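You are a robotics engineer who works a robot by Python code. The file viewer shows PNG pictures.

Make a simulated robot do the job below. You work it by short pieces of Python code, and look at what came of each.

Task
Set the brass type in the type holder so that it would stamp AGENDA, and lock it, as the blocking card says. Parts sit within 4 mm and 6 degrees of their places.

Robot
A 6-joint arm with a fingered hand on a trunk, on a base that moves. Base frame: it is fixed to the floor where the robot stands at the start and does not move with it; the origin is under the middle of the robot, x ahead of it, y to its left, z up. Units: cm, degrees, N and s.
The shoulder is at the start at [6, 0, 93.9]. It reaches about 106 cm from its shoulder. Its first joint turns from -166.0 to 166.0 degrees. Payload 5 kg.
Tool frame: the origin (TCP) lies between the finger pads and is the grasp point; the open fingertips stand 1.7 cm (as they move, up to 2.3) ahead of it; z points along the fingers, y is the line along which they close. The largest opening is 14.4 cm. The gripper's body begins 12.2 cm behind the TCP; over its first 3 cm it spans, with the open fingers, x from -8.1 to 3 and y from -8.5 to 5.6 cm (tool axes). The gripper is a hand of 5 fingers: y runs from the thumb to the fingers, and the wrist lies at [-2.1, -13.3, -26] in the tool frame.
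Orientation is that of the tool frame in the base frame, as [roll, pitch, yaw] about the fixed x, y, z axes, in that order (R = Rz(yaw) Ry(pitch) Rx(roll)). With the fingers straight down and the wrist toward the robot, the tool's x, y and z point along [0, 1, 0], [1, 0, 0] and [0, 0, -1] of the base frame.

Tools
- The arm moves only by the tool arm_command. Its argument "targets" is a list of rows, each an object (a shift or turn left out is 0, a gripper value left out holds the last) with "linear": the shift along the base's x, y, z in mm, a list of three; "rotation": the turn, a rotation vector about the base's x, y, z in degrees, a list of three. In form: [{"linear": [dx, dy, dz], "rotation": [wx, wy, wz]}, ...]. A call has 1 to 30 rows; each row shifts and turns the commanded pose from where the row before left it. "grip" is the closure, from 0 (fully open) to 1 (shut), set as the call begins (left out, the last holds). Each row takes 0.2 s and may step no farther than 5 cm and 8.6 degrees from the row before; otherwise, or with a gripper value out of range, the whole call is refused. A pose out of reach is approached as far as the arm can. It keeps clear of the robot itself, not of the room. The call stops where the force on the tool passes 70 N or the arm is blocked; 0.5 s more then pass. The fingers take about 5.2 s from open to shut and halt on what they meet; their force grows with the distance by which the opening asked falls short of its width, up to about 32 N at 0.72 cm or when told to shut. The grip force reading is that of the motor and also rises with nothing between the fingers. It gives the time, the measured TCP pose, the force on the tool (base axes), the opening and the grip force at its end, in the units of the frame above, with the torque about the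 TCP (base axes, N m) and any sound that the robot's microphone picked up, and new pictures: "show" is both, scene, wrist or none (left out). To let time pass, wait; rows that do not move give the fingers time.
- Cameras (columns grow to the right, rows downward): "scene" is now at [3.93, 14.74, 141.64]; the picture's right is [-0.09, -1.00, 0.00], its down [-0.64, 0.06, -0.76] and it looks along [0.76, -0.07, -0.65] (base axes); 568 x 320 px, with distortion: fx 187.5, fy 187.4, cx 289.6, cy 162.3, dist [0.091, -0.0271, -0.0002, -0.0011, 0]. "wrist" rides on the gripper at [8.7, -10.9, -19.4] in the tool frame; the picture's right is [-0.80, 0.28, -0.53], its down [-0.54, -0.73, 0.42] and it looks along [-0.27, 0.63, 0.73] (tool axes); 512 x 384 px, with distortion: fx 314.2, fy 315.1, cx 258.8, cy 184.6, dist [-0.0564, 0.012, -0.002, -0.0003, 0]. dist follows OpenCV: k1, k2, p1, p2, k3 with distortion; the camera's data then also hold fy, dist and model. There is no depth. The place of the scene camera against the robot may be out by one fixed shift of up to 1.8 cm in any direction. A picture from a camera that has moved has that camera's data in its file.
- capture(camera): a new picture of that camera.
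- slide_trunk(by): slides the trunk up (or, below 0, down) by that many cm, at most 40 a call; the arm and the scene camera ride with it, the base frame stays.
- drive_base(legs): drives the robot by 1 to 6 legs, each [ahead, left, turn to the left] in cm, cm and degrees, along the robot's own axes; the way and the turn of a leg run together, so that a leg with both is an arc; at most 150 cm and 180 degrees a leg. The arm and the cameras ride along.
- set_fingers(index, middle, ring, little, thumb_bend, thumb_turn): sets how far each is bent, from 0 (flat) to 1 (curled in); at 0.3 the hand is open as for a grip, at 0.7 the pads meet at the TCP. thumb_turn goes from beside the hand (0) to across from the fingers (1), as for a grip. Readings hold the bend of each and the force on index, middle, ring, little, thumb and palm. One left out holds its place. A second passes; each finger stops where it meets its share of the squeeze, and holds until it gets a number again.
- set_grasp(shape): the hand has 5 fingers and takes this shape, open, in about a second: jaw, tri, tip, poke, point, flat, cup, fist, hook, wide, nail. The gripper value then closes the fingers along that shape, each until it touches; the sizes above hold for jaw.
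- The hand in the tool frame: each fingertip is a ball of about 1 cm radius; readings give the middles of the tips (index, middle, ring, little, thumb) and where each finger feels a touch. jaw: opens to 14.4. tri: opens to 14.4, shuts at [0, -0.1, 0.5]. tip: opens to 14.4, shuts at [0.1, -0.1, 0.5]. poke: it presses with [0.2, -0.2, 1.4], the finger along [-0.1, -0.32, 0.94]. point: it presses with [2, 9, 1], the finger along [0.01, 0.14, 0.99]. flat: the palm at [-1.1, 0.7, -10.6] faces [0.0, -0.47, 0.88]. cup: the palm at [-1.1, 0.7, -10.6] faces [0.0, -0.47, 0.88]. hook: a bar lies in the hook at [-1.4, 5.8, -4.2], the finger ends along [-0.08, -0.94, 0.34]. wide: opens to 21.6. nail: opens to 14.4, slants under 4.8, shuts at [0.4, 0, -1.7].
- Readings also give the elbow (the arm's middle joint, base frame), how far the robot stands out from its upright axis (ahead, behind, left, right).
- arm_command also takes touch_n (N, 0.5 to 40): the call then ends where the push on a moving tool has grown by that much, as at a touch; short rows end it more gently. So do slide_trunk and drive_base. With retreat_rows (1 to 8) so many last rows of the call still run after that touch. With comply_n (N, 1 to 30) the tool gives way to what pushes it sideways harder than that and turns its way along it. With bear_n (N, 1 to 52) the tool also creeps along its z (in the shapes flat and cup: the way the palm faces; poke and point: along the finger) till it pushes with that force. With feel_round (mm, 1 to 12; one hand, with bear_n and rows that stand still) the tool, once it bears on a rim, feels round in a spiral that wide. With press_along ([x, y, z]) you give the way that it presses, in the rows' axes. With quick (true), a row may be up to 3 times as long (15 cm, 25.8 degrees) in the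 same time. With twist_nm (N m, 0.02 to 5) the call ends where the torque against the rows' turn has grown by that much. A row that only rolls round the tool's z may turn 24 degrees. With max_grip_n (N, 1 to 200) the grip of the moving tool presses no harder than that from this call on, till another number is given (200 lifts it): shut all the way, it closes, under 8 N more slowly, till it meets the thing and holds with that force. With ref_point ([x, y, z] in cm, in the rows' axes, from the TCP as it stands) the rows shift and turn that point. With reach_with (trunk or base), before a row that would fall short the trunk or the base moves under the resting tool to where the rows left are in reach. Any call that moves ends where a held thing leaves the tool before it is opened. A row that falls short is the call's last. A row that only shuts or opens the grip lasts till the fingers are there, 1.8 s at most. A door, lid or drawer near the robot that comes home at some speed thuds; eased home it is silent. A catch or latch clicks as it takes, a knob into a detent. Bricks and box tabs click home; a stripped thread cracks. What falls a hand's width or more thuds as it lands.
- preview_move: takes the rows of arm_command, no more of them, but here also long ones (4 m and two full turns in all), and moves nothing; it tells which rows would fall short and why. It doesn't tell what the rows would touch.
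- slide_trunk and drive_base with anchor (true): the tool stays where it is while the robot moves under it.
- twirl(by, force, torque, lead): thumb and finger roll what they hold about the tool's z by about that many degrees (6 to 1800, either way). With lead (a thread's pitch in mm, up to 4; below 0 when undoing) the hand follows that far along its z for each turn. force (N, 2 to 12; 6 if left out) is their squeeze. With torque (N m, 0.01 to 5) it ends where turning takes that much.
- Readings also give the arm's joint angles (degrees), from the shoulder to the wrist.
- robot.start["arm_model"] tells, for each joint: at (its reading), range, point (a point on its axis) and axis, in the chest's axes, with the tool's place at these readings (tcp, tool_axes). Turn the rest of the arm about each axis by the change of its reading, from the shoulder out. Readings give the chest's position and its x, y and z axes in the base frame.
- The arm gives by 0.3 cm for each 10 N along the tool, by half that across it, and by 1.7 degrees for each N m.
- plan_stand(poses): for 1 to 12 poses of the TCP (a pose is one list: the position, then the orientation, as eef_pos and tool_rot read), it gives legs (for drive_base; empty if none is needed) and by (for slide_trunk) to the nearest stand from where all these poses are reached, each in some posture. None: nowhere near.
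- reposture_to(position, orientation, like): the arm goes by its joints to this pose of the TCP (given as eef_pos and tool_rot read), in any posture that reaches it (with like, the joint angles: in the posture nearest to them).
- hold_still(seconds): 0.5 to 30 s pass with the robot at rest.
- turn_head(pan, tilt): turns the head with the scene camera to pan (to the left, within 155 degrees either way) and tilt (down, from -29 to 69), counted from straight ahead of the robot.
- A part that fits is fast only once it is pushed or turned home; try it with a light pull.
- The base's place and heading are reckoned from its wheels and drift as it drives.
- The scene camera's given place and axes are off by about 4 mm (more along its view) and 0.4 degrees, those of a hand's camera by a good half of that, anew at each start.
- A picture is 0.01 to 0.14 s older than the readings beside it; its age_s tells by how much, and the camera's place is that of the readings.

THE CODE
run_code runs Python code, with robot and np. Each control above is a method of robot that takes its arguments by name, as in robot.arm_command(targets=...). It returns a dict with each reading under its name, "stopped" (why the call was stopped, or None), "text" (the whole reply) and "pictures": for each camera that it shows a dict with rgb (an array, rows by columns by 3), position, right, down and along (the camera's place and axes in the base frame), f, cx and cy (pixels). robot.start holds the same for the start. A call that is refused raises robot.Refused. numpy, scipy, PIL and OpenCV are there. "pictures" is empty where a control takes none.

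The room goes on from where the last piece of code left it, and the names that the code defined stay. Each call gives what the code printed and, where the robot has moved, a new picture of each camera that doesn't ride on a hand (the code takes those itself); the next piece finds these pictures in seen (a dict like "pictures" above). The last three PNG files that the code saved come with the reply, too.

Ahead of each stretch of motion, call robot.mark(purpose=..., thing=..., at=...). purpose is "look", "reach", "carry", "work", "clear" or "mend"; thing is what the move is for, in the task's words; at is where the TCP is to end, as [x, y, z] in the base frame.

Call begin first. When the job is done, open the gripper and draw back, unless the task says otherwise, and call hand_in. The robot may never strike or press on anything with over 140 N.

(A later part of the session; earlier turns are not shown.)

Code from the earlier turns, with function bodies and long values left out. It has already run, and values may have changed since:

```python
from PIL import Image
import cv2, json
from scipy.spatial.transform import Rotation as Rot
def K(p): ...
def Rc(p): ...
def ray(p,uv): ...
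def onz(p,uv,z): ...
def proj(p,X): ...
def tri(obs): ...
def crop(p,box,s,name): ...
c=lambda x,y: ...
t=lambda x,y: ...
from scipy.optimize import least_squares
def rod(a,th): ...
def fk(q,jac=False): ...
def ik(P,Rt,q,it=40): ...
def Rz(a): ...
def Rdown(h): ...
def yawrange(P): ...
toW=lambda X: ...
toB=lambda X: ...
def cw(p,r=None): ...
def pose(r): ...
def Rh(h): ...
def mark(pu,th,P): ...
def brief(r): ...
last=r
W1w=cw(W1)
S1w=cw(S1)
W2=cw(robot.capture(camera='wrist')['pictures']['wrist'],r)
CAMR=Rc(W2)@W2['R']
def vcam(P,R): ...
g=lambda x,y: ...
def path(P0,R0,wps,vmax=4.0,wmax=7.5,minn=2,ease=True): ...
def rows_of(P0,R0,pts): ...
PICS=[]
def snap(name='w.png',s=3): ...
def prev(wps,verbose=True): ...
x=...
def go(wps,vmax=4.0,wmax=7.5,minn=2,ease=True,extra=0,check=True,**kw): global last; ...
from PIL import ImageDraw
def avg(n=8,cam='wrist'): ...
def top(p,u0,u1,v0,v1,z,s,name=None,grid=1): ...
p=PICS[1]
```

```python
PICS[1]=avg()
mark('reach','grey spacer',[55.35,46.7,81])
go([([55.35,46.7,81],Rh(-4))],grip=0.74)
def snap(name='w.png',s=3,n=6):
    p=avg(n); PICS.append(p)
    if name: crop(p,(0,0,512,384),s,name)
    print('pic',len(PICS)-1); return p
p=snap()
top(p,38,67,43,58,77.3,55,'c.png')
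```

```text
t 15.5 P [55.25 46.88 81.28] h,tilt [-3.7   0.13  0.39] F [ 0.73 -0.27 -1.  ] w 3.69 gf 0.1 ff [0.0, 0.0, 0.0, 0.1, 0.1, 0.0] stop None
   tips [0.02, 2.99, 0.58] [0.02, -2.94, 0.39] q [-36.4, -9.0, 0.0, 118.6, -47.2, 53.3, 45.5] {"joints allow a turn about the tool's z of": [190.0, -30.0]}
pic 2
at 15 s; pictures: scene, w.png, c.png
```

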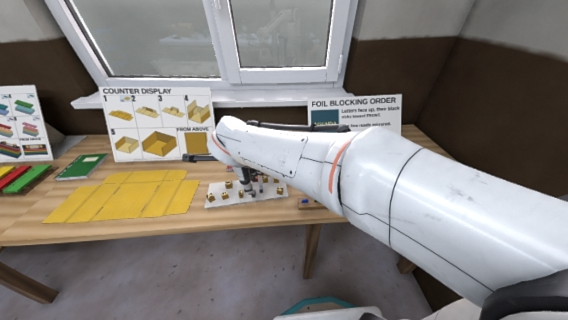

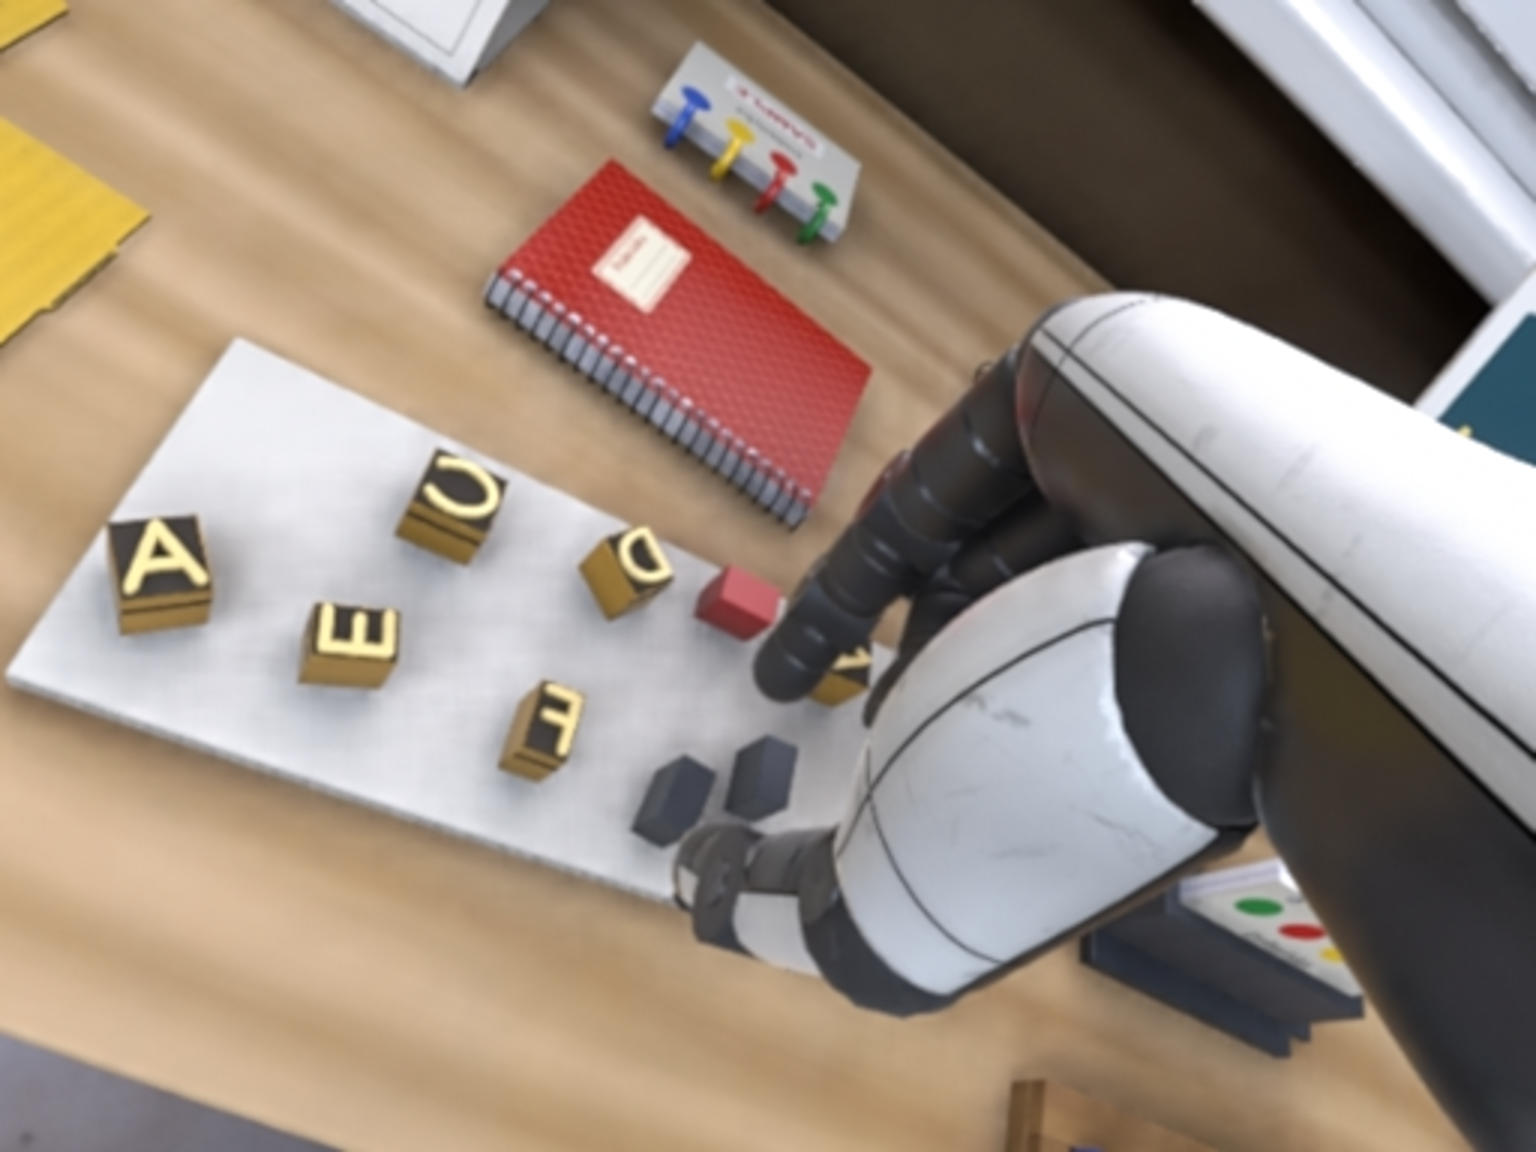

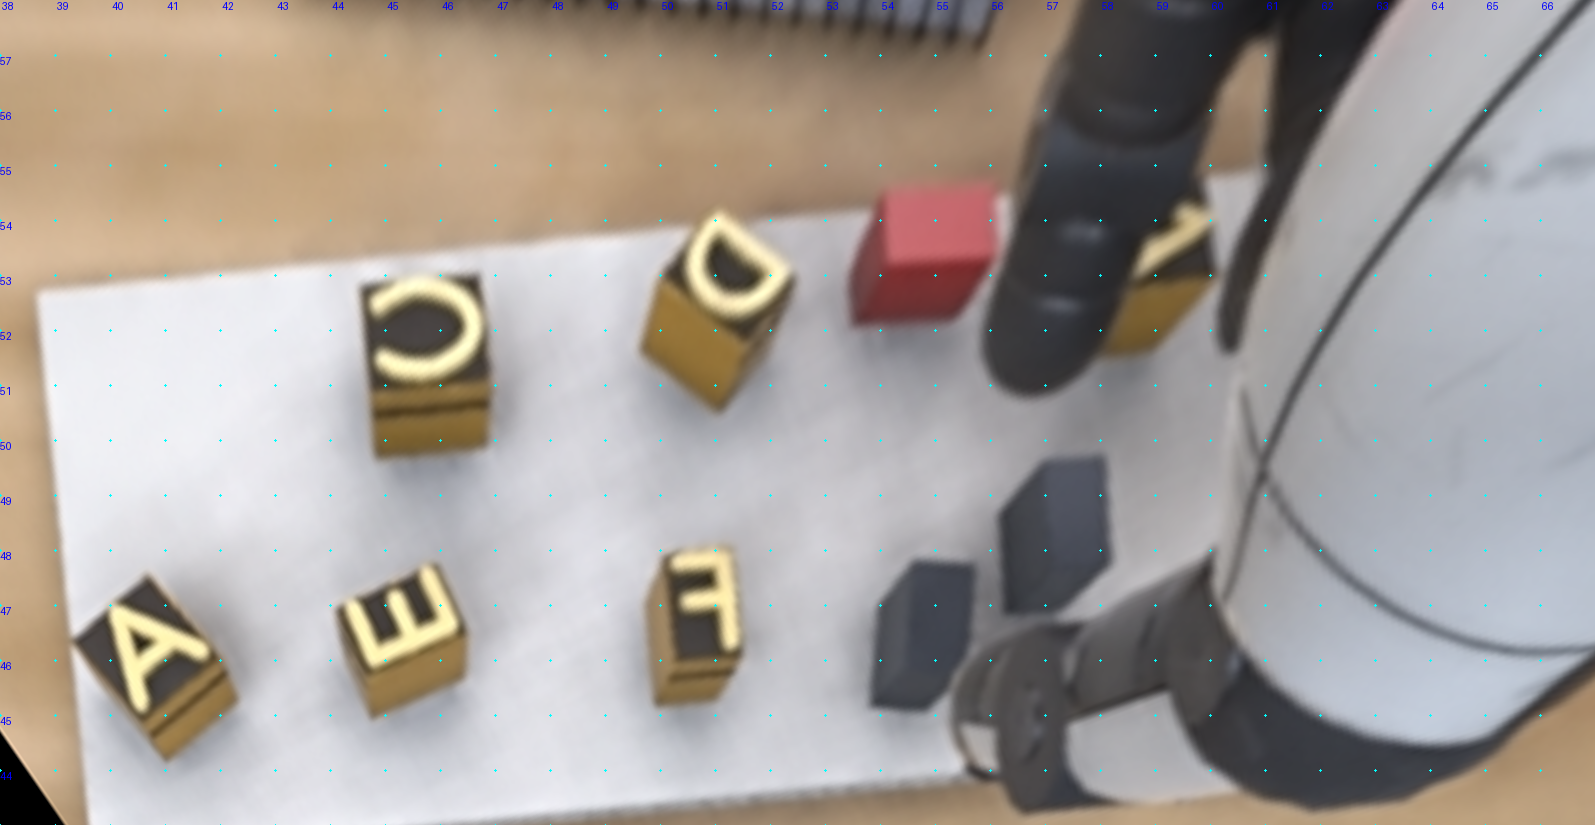

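```python
for p in [W2]+PICS:
    print(p['R'].T@(p['position']-p['P']), Rot.from_matrix((Rc(p)@p['R']).T@CAMR).as_rotvec(degrees=True))
x=robot.capture(camera='wrist'); print(x.keys(), {k:v for k,v in x['pictures']['wrist'].items() if k!='rgb'})
print(repr(x['pictures']['wrist']['right'].tolist()),x['pictures']['wrist']['position'].tolist())
x=robot.preview_move(targets=[{'linear':[0,0,0]}]); ft=np.array(x['fingertips at the last pose, as now bent (base frame)'])
P,R=pose(last)
print(np.array([toW(f) for f in ft])-(P+np.array(last['fingertips'])@R.T))
print(last['text'])
```

```text
[  8.67 -10.82 -19.42] [0. 0. 0.]
[  8.7  -10.93 -19.25] [-0.08  0.01  0.04]
[  8.71 -10.98 -19.4 ] [ 0.05 -0.    0.18]
[  8.8  -10.95 -19.46] [0.18 0.03 0.14]
dict_keys(['stopped', 'text', 'taken', 'pictures']) {'position': array([ 57.99,   8.64, 100.78]), 'right': array([ 0.82, -0.21,  0.53]), 'down': array([ 0.04, -0.9 , -0.43]), 'along': array([ 0.57,  0.37, -0.73]), 'f': 314.2, 'cx': 258.8, 'cy': 184.6, 'fy': 315.1, 'dist': array([-0.06,  0.01, -0.  , -0.  ,  0.  ]), 'model': 'radial', 'age_s': 0.027}
[0.8232, -0.209, 0.5279] [57.99, 8.64, 100.78]
[[ 0.11 -0.25 -0.11]
 [ 0.1  -0.18 -0.07]
 [ 0.12 -0.13 -0.04]
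 [-0.03 -0.09 -0.05]
 [ 0.08 -0.23 -0.09]]
time_s: 15.5
eef_pos: [71.29, 12.97, 81.28]
tool_rot: [179.9, -0.4, 146.3]
force: [0.5, -0.6, -1.0]
moment: [0.01, 0.03, 0.0]
gripper_width: 3.69
grip_force: 0.1
shape: tip
bend: [0.59, 0.93, 0.95, 0.96, 0.6, 1.0]
finger forces: [0.0, 0.0, 0.0, 0.1, 0.1, 0.0]
fingertips: [[0.02, 2.99, 0.58], [-1.19, -0.56, -6.7], [-3.47, -1.0, -7.79], [-5.17, -1.19, -8.81], [0.02, -2.94, 0.39]]
joint angles: [-36.4, -9.0, 0.0, 118.6, -47.2, 53.3, 45.5]
elbow: [70.8, -39.24, 117.4]
joints allow a turn about the tool's z of: [190.0, -30.0]
trunk travel left (down, up): [-22.8, 36.2]
robot x, y, heading: [68.1, -42.94, 61.1]
stands out: [57.0, 31.9, 35.5, 31.9]
chest position: [67.87, -42.79, 81.81]
chest axes: [[0.485, 0.8745, -0.0004], [-0.8745, 0.485, -0.0009], [-0.0006, 0.0008, 1.0]]
head pan, tilt: [-4.9, 40.2]
at 15 s; pictures: scene
```

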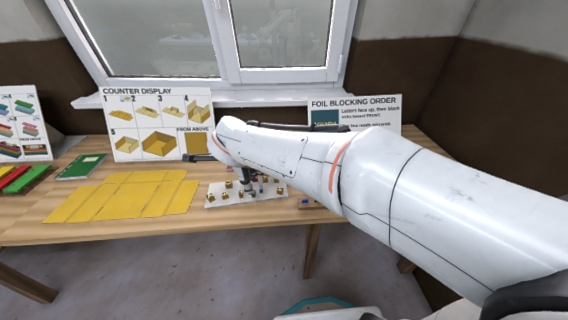

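```python
from scipy.ndimage import map_coordinates, gaussian_filter
def samp(p,uv):
    if 'fl' not in p: p['fl']=p['rgb'].astype(np.float32)
    uv=np.asarray(uv,np.float32); sh=uv.shape[:-1]; u=uv.reshape(-1,2)
    return np.stack([map_coordinates(p['fl'][...,c],[u[:,1],u[:,0]],order=3,mode='nearest') for c in range(3)],-1).reshape(*sh,3)
def edgefind(p,uv,nrm,rng=2.0):
    ts=np.arange(-rng-.5,rng+.51,.1); I=samp(p,uv[:,None]+ts[None,:,None]*nrm[:,None])
    G=np.linalg.norm(I[:,10:]-I[:,:-10],axis=2); tt=ts[5:-5]; k=G.argmax(1)
    ok=(k>0)&(k<len(tt)-1)
    return uv+tt[k][:,None]*nrm,G.max(1)*ok
def linepts(p,a,b,n=15,rng=2.5):
    a,b=np.array(a),np.array(b); uv=a+np.linspace(0,1,n)[:,None]*(b-a); d=(b-a)/np.linalg.norm(b-a)
    q,gm=edgefind(p,uv,np.tile([-d[1],d[0]],(n,1)),rng); return q[gm>5]
e1=linepts(W2,t(92,88),t(8,153)); e2=linepts(PICS[1],t(766,712),t(743,820)); e3=linepts(PICS[0],t(112,108),t(8,187)); e4=linepts(W1w,t(90,277),t(8,352))
for z in(74,75,76):
    out=[]
    for p_,e in((W2,e1),(PICS[0],e3),(W1w,e4),(PICS[1],e2)):
        X=np.array([onz(p_,q,z) for q in e]); out.append(np.median(X[:,0]+(X[:,1]-51)*0.097))
    print(z,np.array(out))
print(tri([(W2,t(409,335)),(PICS[0],t(434,350)),(W1w,t(347,488)),(PICS[1],t(1142,955))]))
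crop(PICS[2],(185,165,295,310),10,'w.png')
for p_ in PICS[1:3]: print(proj(vcam(p_['P'],p_['R']),p_['P']+p_['tips'][[0,4]]@p_['R'].T))
```

```text
74 [66.97 67.08 67.11 67.74]
75 [67.57 67.64 67.55 67.24]
76 [68.16 68.21 67.99 66.74]
(array([83.82, 50.82, 80.26]), [array([-0.2,  0.1]), array([ 0.2, -0.1]), array([-0.2,  0.3]), array([ 0.2, -0.3])])
[[260.53 222.28]
 [237.26 294.82]]
[[260.32 223.38]
 [237.86 290.55]]
at 15 s; pictures: w.png
```

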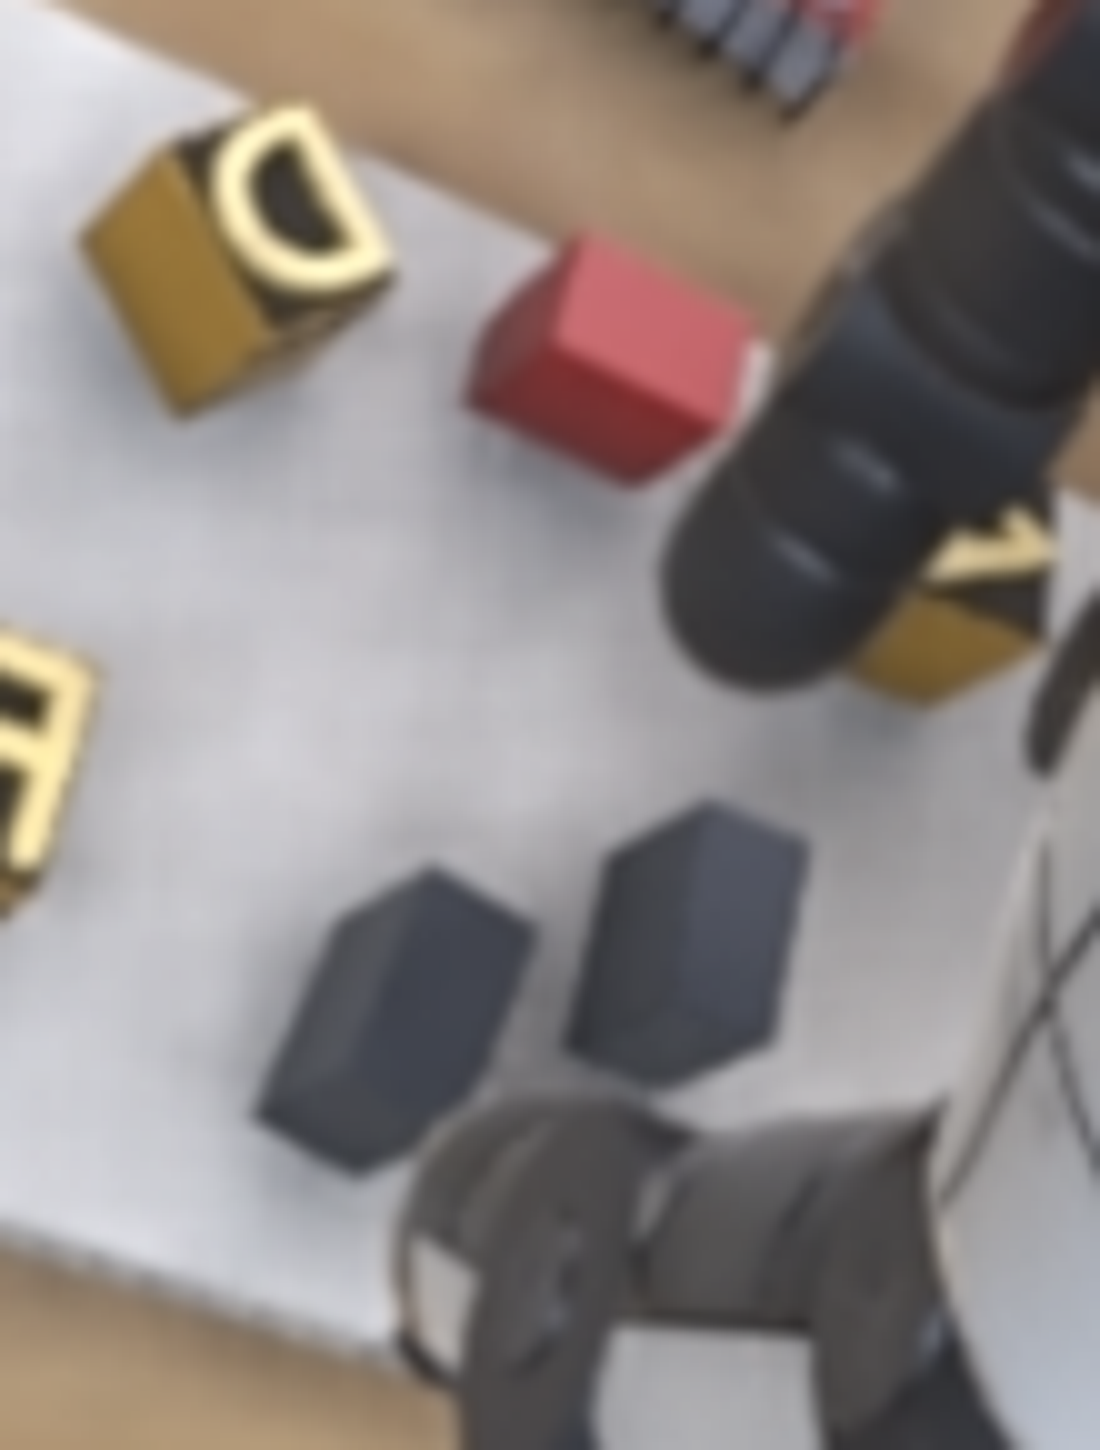

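```python
CAMP=np.array([8.72,-10.92,-19.39])
CAMR=Rot.from_matrix(np.array([Rc(p_)@p_['R'] for p_ in [W2]+PICS])).mean().as_matrix()
SG=np.array([[x,y,z] for z in(0,1) for y in(-.5,.5) for x in(-.5,.5)])
FACES={(0,-1):[0,2,4,6],(0,1):[1,3,5,7],(1,-1):[0,1,4,5],(1,1):[2,3,6,7],(2,-1):[0,1,2,3],(2,1):[4,5,6,7]}
EDG=[(i,j) for i in range(8) for j in range(i+1,8) if (SG[i]!=SG[j]).sum()==1]
def corners(b):
    R=b.get('R',None); R=Rz(b['h']) if R is None else R
    return np.array([b['u'],b['v'],b['z']])+(SG*[b['w'],b['d'],b['H']])@R.T
def visedges(p,C):
    cen=C.mean(0); vis={f:np.dot(C[i].mean(0)-cen,p['position']-C[i].mean(0))>0 for f,i in FACES.items()}
    out=[]
    for i,j in EDG:
        n=sum(vis[f] for f,ix in FACES.items() if i in ix and j in ix)
        if n: out.append((i,j,n))
    return out
def shiftcam(p,d):
    q={k:v for k,v in p.items()}; q['position']=p['position']+d[:3]
    M=Rc(p)@Rot.from_rotvec(d[3:6],degrees=True).as_matrix().T; q['right'],q['down'],q['along']=M; return q
def collect(p,C,rng,sil=True,mask=None,edges=None,thr=12,n=7):
    obs=[]
    for i,j,k in (edges or visedges(p,C)):
        if sil and k==2: continue
        a=np.linspace(.18,.82,n); uv=proj(p,C[i]+a[:,None]*(C[j]-C[i])); d=uv[-1]-uv[0]
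        if np.linalg.norm(d)<2.5: continue
        d/=np.linalg.norm(d); nr=np.tile([-d[1],d[0]],(n,1)); q,gm=edgefind(p,uv,nr,rng)
        ok=(gm>thr)&(uv[:,0]>2)&(uv[:,0]<509)&(uv[:,1]>2)&(uv[:,1]<381)
        if mask is not None: ok&=~mask(uv)
        if ok.any(): obs.append((i,j,a[ok],q[ok],nr[ok]))
    return obs
def eres(p,C,obs):
    if not obs: return np.zeros(0)
    X=np.vstack([C[i]+a[:,None]*(C[j]-C[i]) for i,j,a,q,n in obs]); Q=np.vstack([o[3] for o in obs]); N=np.vstack([o[4] for o in obs])
    return ((proj(p,X)-Q)*N).sum(1)
def overlay(p,Cs,box,s,name,gain=1.0,all_edges=False,pts=None):
    a=(255*(p['rgb']/255.)**(1/gain)).astype(np.uint8)
    im=Image.fromarray(a).crop(box); im=im.resize((im.width*s,im.height*s),Image.BICUBIC); d=ImageDraw.Draw(im)
    for C in Cs:
        uv=(proj(p,C)+.5-box[:2])*s
        for e in (EDG if all_edges else visedges(p,C)): d.line([tuple(uv[e[0]]),tuple(uv[e[1]])],fill=(0,255,0))
    if pts is not None:
        for x,y in (np.array(pts)+.5-box[:2])*s: d.ellipse((x-2,y-2,x+2,y+2),fill=(255,0,0))
    if name: im.save(name)
    return im
def init(p,u,v): 
    X=onz(p,proj(p,[u,v,77.3])[0],76.9); return X[0],X[1]
B={}
for n,(k,u,v,h,w_) in dict(A1=(2,40.6,46.2,40,1.85),E=(2,45.3,46.8,-67,1.4),C=(2,45.7,51.95,4,2.2),F=(2,50.75,47.05,4,1.25),D=(2,51.25,52.95,48,1.5),red=(2,55.1,53.95,92,1.3),A2=(1,59.25,53.65,-82,1.8),G=(1,63.55,53.3,175,2.0),s1=(2,55.1,46.85,-4,1.1),s2=(2,57.55,48.7,4,1.1),N=(1,64.85,47.3,75,1.7)).items():
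    u,v=init(PICS[k],u,v); B[n]=dict(u=u,v=v,z=74.7,h=h,w=w_,d=2.0,H=2.2)
VIS={1:['E','C','F','D','red','A2','G','s1','s2'],2:['A1','E','C','F','D','red','s1','s2']}
names=[n for n in B if n!='N']; dc={1:np.zeros(6),2:np.zeros(6)}
keys=['u','v','h','w','d','H']
for rng in(2.5,1.5,1.2):
    obs={(k,n):collect(shiftcam(PICS[k],dc[k]),corners(B[n]),rng) for k in VIS for n in VIS[k]}
    def unp(x):
        for i,n in enumerate(names):
            for j,kk in enumerate(keys): B[n][kk]=x[6*i+j]
        dc[1]=x[-12:-6];dc[2]=x[-6:]
    def f(x):
        unp(x); cams={k:shiftcam(PICS[k],dc[k]) for k in VIS}
        return np.concatenate([eres(cams[k],corners(B[n]),o)/.3 for (k,n),o in obs.items()]+[dc[k]/[.1,.1,.1,.15,.15,.15] for k in VIS])
    sol=least_squares(f,np.r_[[B[n][kk] for n in names for kk in keys],dc[1],dc[2]],loss='soft_l1',max_nfev=15); unp(sol.x)
print(dc,np.std(sol.fun)*.3)
for n in names: print(n,{k:round(float(v),2) for k,v in B[n].items()})
overlay(shiftcam(PICS[2],dc[2]),[corners(B[n]) for n in VIS[2]],(25,135,295,300),6,'w.png')
overlay(shiftcam(PICS[1],dc[1]),[corners(B[n]) for n in VIS[1]+['N']],(15,120,265,305),6,'c.png')
```

```text
{1: array([-0.01,  0.03,  0.03,  0.06, -0.05,  0.  ]), 2: array([ 0.01, -0.03, -0.03, -0.02, -0.12, -0.01])} 0.2682272335661302
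A1 {'u': 40.59, 'v': 46.44, 'z': 74.7, 'h': 40.49, 'w': 1.87, 'd': 2.3, 'H': 1.66}
E {'u': 45.33, 'v': 46.92, 'z': 74.7, 'h': -66.52, 'w': 1.59, 'd': 2.02, 'H': 1.77}
C {'u': 45.82, 'v': 52.13, 'z': 74.7, 'h': 5.05, 'w': 2.27, 'd': 1.98, 'H': 2.12}
F {'u': 50.92, 'v': 47.1, 'z': 74.7, 'h': 7.61, 'w': 1.23, 'd': 2.02, 'H': 2.12}
D {'u': 51.4, 'v': 53.19, 'z': 74.7, 'h': 51.37, 'w': 1.55, 'd': 2.08, 'H': 1.84}
red {'u': 55.41, 'v': 54.39, 'z': 74.7, 'h': 93.38, 'w': 1.21, 'd': 2.08, 'H': 2.02}
A2 {'u': 59.36, 'v': 53.97, 'z': 74.7, 'h': -79.04, 'w': 1.78, 'd': 2.06, 'H': 2.03}
G {'u': 63.74, 'v': 53.66, 'z': 74.7, 'h': 177.53, 'w': 2.04, 'd': 2.05, 'H': 2.14}
s1 {'u': 55.41, 'v': 47.02, 'z': 74.7, 'h': -5.11, 'w': 1.17, 'd': 2.05, 'H': 1.97}
s2 {'u': 57.98, 'v': 48.97, 'z': 74.7, 'h': 3.38, 'w': 1.16, 'd': 2.05, 'H': 1.97}
at 15 s; pictures: w.png, c.png
```

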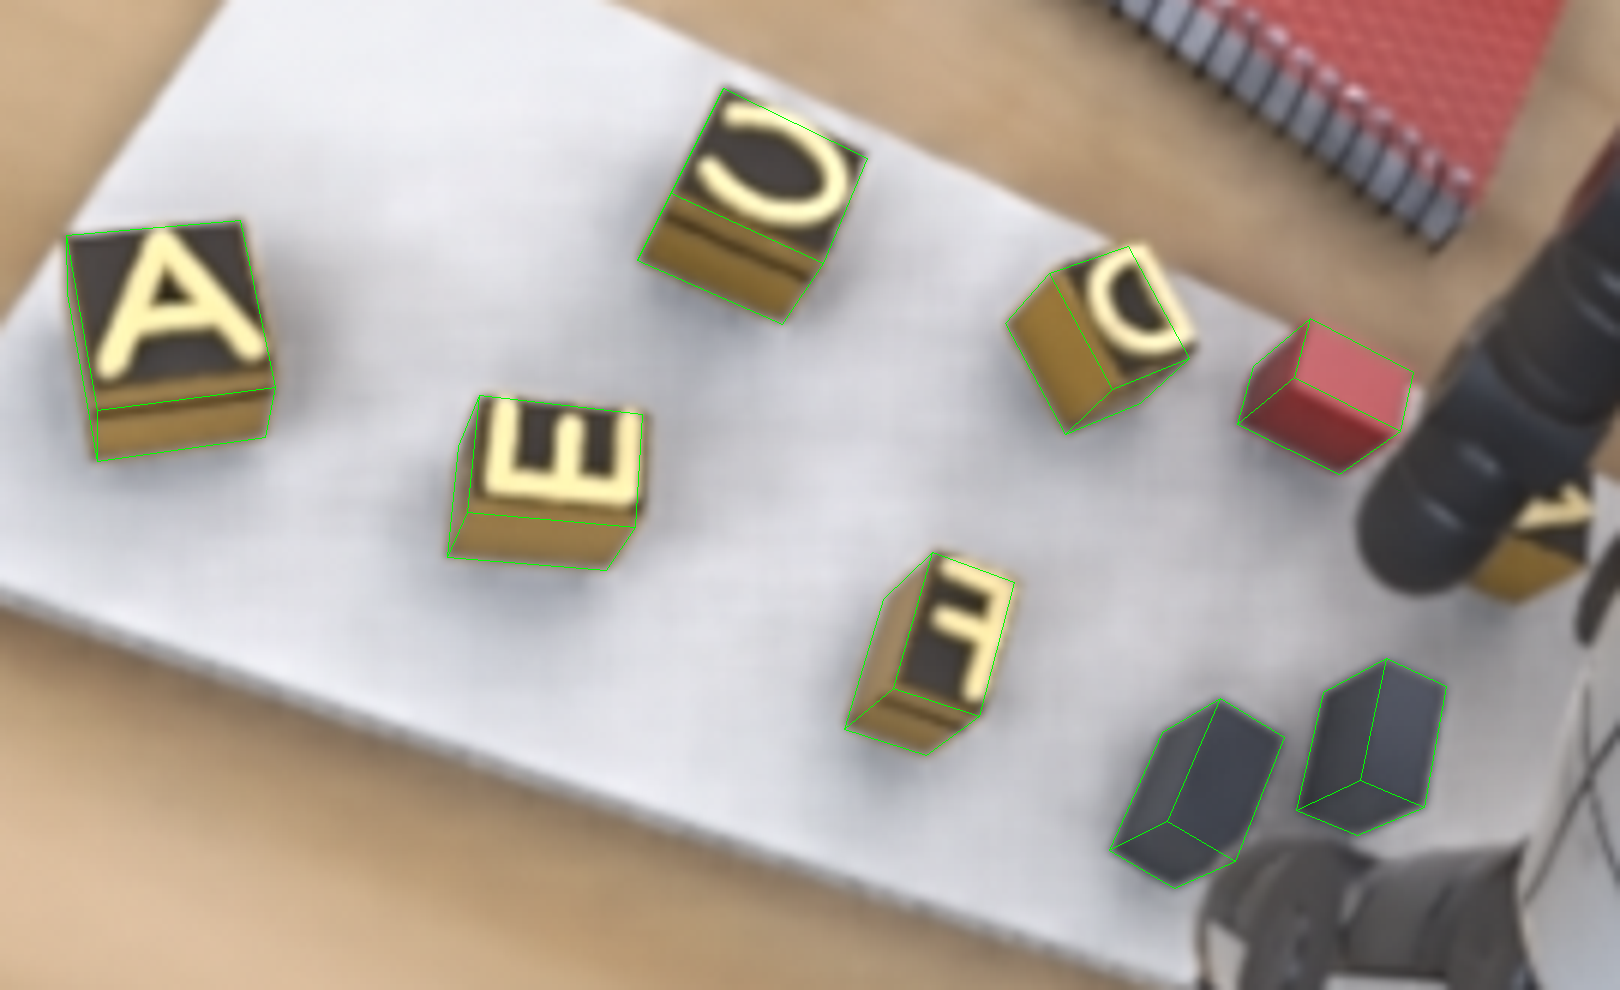

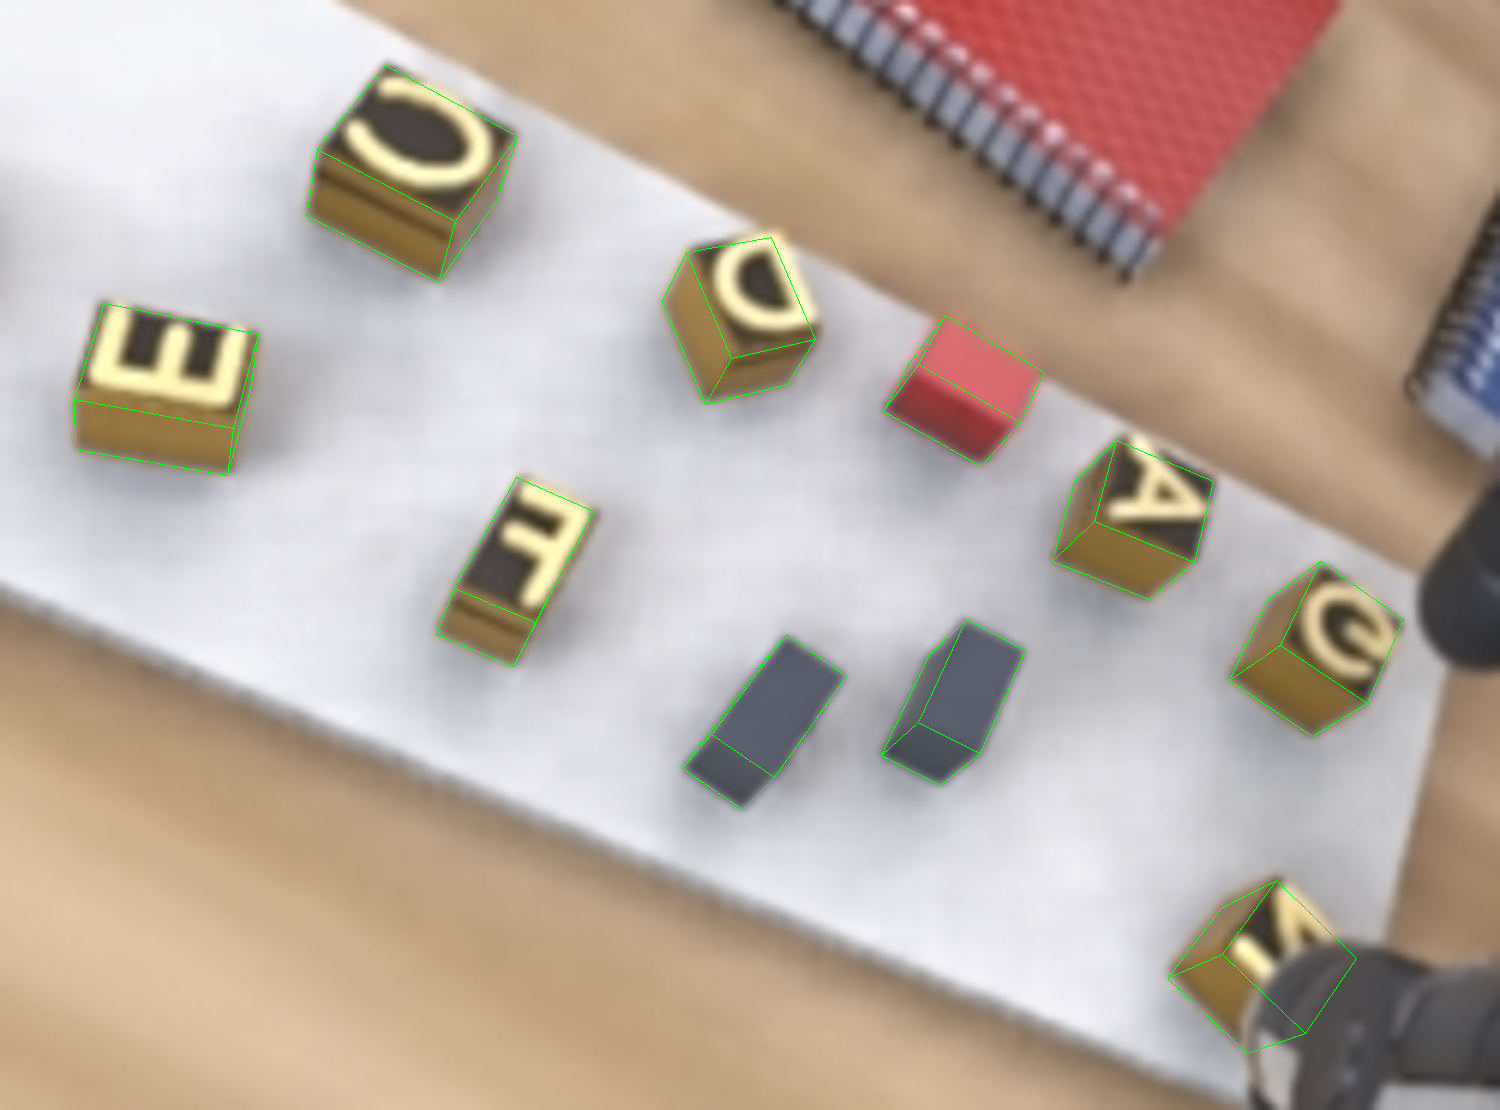

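```python
def fitbox(b,cams,free=('u','v','h'),rngs=(2.5,1.5,1.2),sil=True,mask=None,thr=12):
    b=dict(b)
    for rng in rngs:
        ob=[collect(p,corners(b),rng,sil,mask,thr=thr) for p in cams]
        def f(x):
            b.update(zip(free,x)); return np.concatenate([eres(p,corners(b),o) for p,o in zip(cams,ob)])/.3
        sol=least_squares(f,[b[k] for k in free],loss='cauchy'); f(sol.x)
    print({k:round(float(v),2) for k,v in b.items() if k!='R'},'med res',round(np.median(abs(sol.fun))*.3,2),len(sol.fun)); return b
for n in names:
    B[n]['d']=2.05; B[n]['H']=2.0 if n in('s1','s2','red') else 2.2
    print(n,end=' '); B[n]=fitbox(B[n],[shiftcam(PICS[k],dc[k]) for k in VIS if n in VIS[k]],('u','v','h','w'))
overlay(W2,[],(185,220,285,300),14,'w.png',1.3)
overlay(W1w,[],(155,245,265,320),14,'c.png',1.3)
overlay(PICS[0],[],(190,225,290,305),14,'s.png',1.4)
```

```text
A1 {'u': 40.65, 'v': 46.31, 'z': 74.7, 'h': 41.67, 'w': 1.85, 'd': 2.05, 'H': 2.2} med res 0.19 37
E {'u': 45.37, 'v': 46.83, 'z': 74.7, 'h': -65.2, 'w': 1.4, 'd': 2.05, 'H': 2.2} med res 0.1 74
C {'u': 45.82, 'v': 52.16, 'z': 74.7, 'h': 5.41, 'w': 2.26, 'd': 2.05, 'H': 2.2} med res 0.11 80
F {'u': 50.91, 'v': 47.07, 'z': 74.7, 'h': 7.43, 'w': 1.21, 'd': 2.05, 'H': 2.2} med res 0.23 84
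D {'u': 51.42, 'v': 53.2, 'z': 74.7, 'h': 51.67, 'w': 1.61, 'd': 2.05, 'H': 2.2} med res 0.11 80
red {'u': 55.41, 'v': 54.4, 'z': 74.7, 'h': 93.69, 'w': 1.22, 'd': 2.05, 'H': 2.0} med res 0.11 84
A2 {'u': 59.35, 'v': 53.98, 'z': 74.7, 'h': -80.93, 'w': 1.82, 'd': 2.05, 'H': 2.2} med res 0.1 39
G {'u': 63.74, 'v': 53.66, 'z': 74.7, 'h': 176.18, 'w': 2.06, 'd': 2.05, 'H': 2.2} med res 0.06 41
s1 {'u': 55.41, 'v': 47.02, 'z': 74.7, 'h': -4.98, 'w': 1.16, 'd': 2.05, 'H': 2.0} med res 0.01 83
s2 {'u': 57.98, 'v': 48.96, 'z': 74.7, 'h': 3.45, 'w': 1.15, 'd': 2.05, 'H': 2.0} med res 0.1 84
at 15 s; pictures: w.png, c.png, s.png
```

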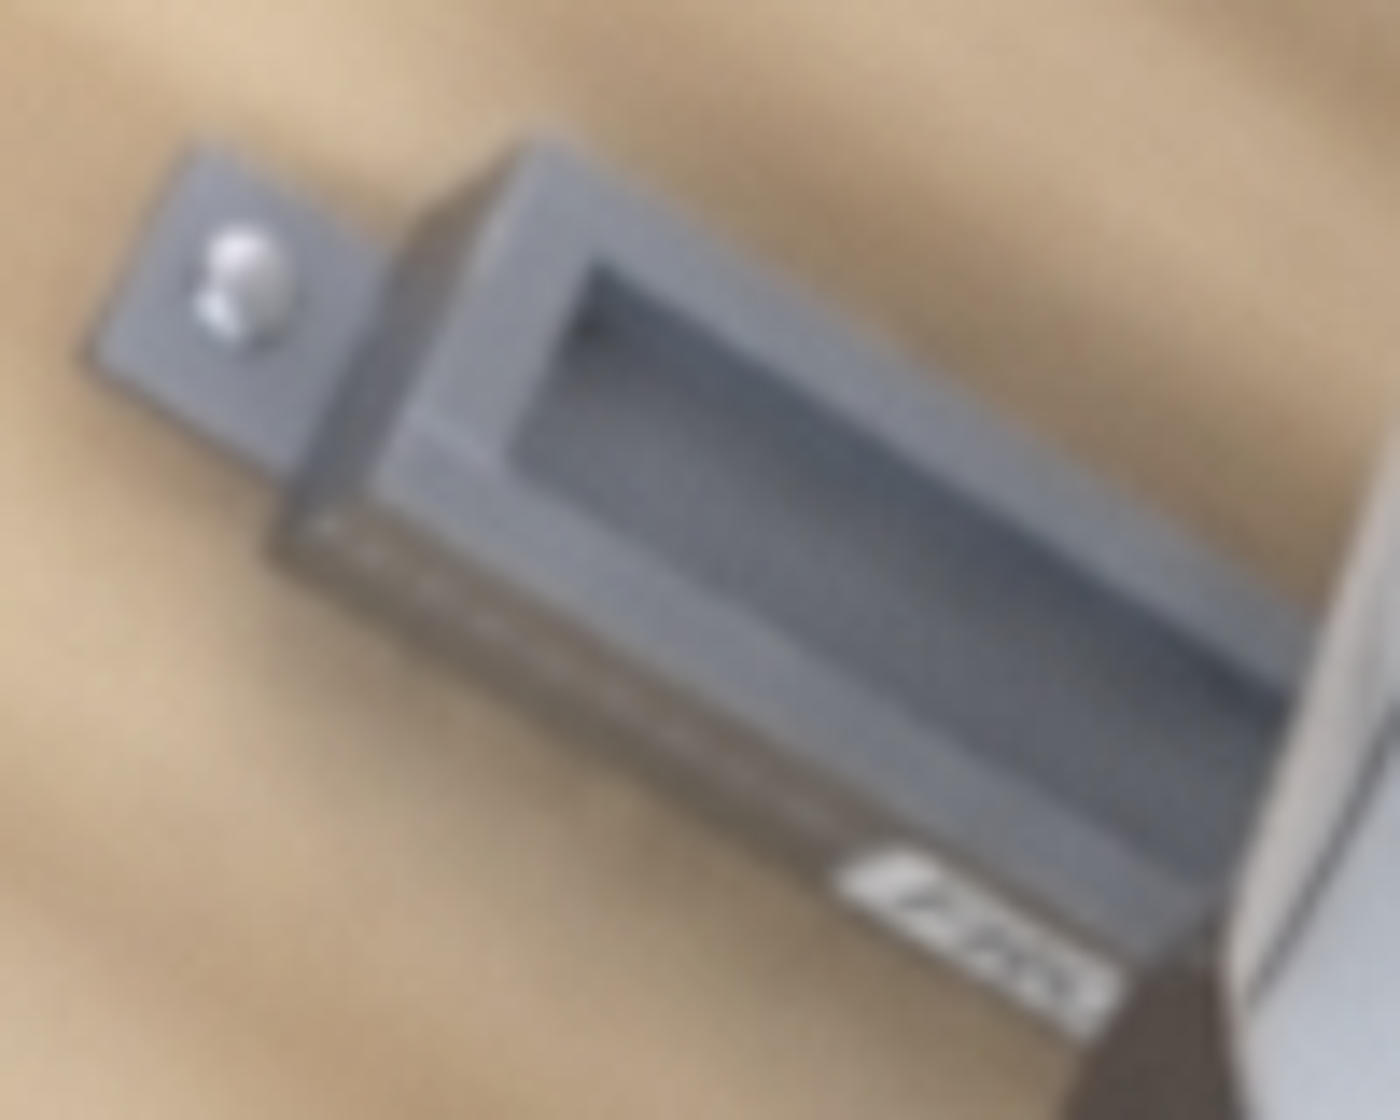

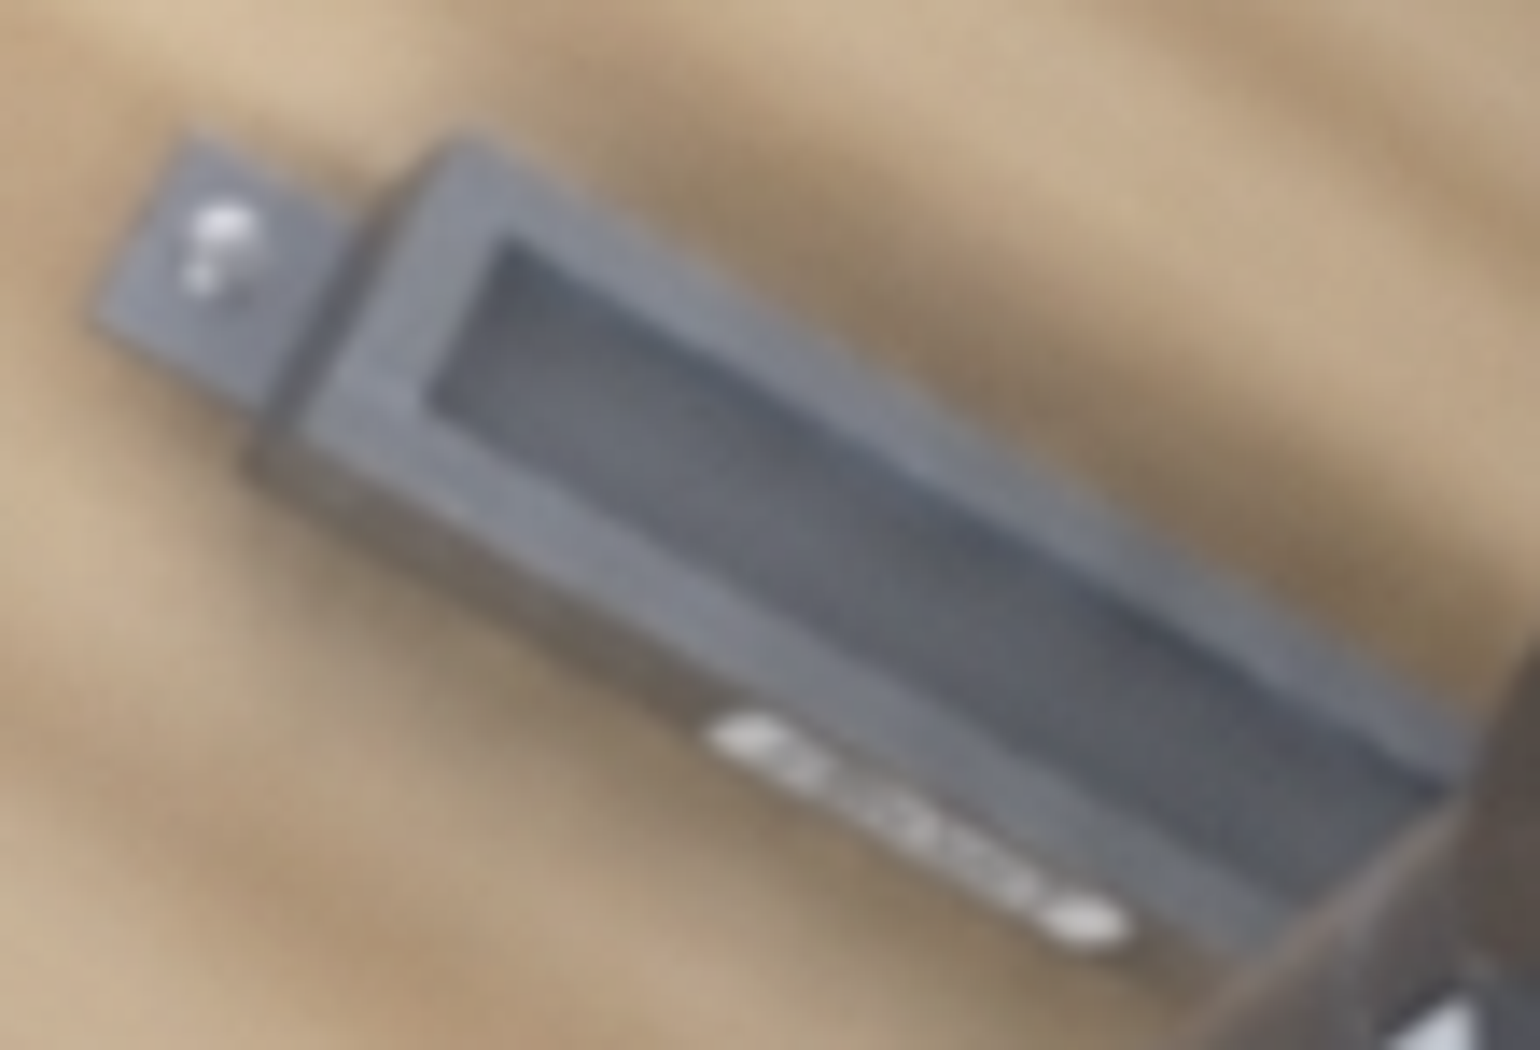

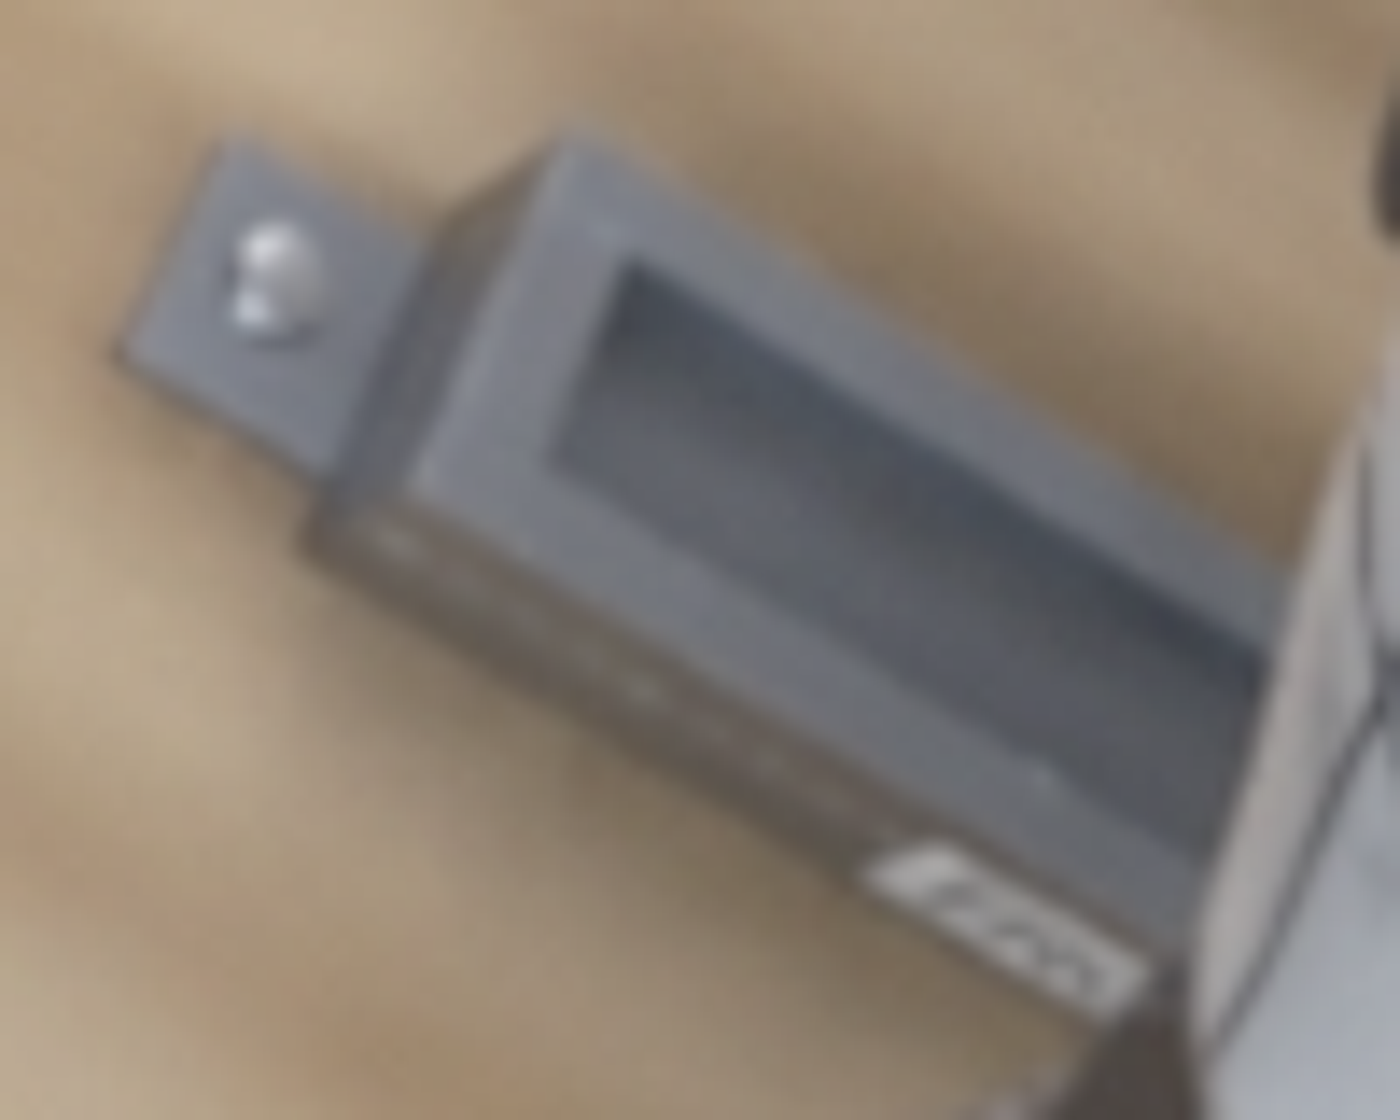

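```python
a=lambda x,y:(185+x/14-.5,220+y/14-.5); b_=lambda x,y:(155+x/14-.5,245+y/14-.5); c_=lambda x,y:(190+x/14-.5,225+y/14-.5)
def height(p,bot,topuv,z0):
    X=onz(p,bot,z0); zs=np.arange(-4,4,.02); e=np.linalg.norm(proj(p,X+zs[:,None]*[0,0,1])-topuv,axis=1); return X,zs[e.argmin()],e.min()
print(height(W2,a(265,552),a(368,492),74.4),height(PICS[0],c_(298,547),c_(410,487),74.4),height(W1w,b_(238,468),b_(298,432),74.4))
for z in(76.4,):
    print([onz(W2,a(*q),z) for q in[(597,255),(503,462),(1290,690),(1200,895),(535,125),(368,492)]])
    print([onz(PICS[0],c_(*q),z) for q in[(632,252),(545,460),(1270,655),(1195,865)]])
    print([onz(W1w,b_(*q),z) for q in[(510,233),(422,402),(1450,785),(1295,900)]])
    print('label',onz(W1w,b_(735,720),75.5),onz(W1w,b_(1115,935),75.5))
    print('depth',height(W2,a(597,255),a(560,335),z))
hs=lambda x,y:(350+x/16-.5,195+y/16-.5)
print([onz(S1w,hs(*q),76.6) for q in[(305,215),(345,288),(895,190),(258,200),(305,312),(930,175),(980,285)]])
top(W2,96,112,41,48,76.4,90,'w.png')
```

```text
(array([99.52, 42.79, 74.4 ]), np.float64(2.0800000000000054), np.float64(0.1785302680789586)) (array([99.44, 42.7 , 74.4 ]), np.float64(2.1600000000000055), np.float64(0.16785821839910497)) (array([99.49, 42.84, 74.4 ]), np.float64(1.9000000000000057), np.float64(0.03186942570166734))
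[array([100.56,  45.81,  76.4 ]), array([100.53,  43.67,  76.4 ]), array([108.35,  45.78,  76.4 ]), array([108.07,  43.57,  76.4 ]), array([99.56, 46.58, 76.4 ]), array([99.56, 42.82, 76.4 ])]
[array([100.52,  45.72,  76.4 ]), array([100.51,  43.61,  76.4 ]), array([107.72,  45.66,  76.4 ]), array([107.58,  43.49,  76.4 ])]
[array([100.54,  45.78,  76.4 ]), array([100.5 ,  43.71,  76.4 ]), array([113.31,  45.69,  76.4 ]), array([111.91,  43.65,  76.4 ])]
label [105.34  42.7   75.5 ] [110.39  42.65  75.5 ]
depth (array([100.56,  45.81,  76.4 ]), np.float64(-1.2199999999999975), np.float64(3.3606790509561772))
[array([101.11,  46.03,  76.6 ]), array([101.23,  43.84,  76.6 ]), array([116.2 ,  46.05,  76.6 ]), array([100.11,  46.54,  76.6 ]), array([99.97, 43.2 , 76.6 ]), array([117.32,  46.46,  76.6 ]), array([116.7 ,  43.19,  76.6 ])]
at 15 s; pictures: w.png
```

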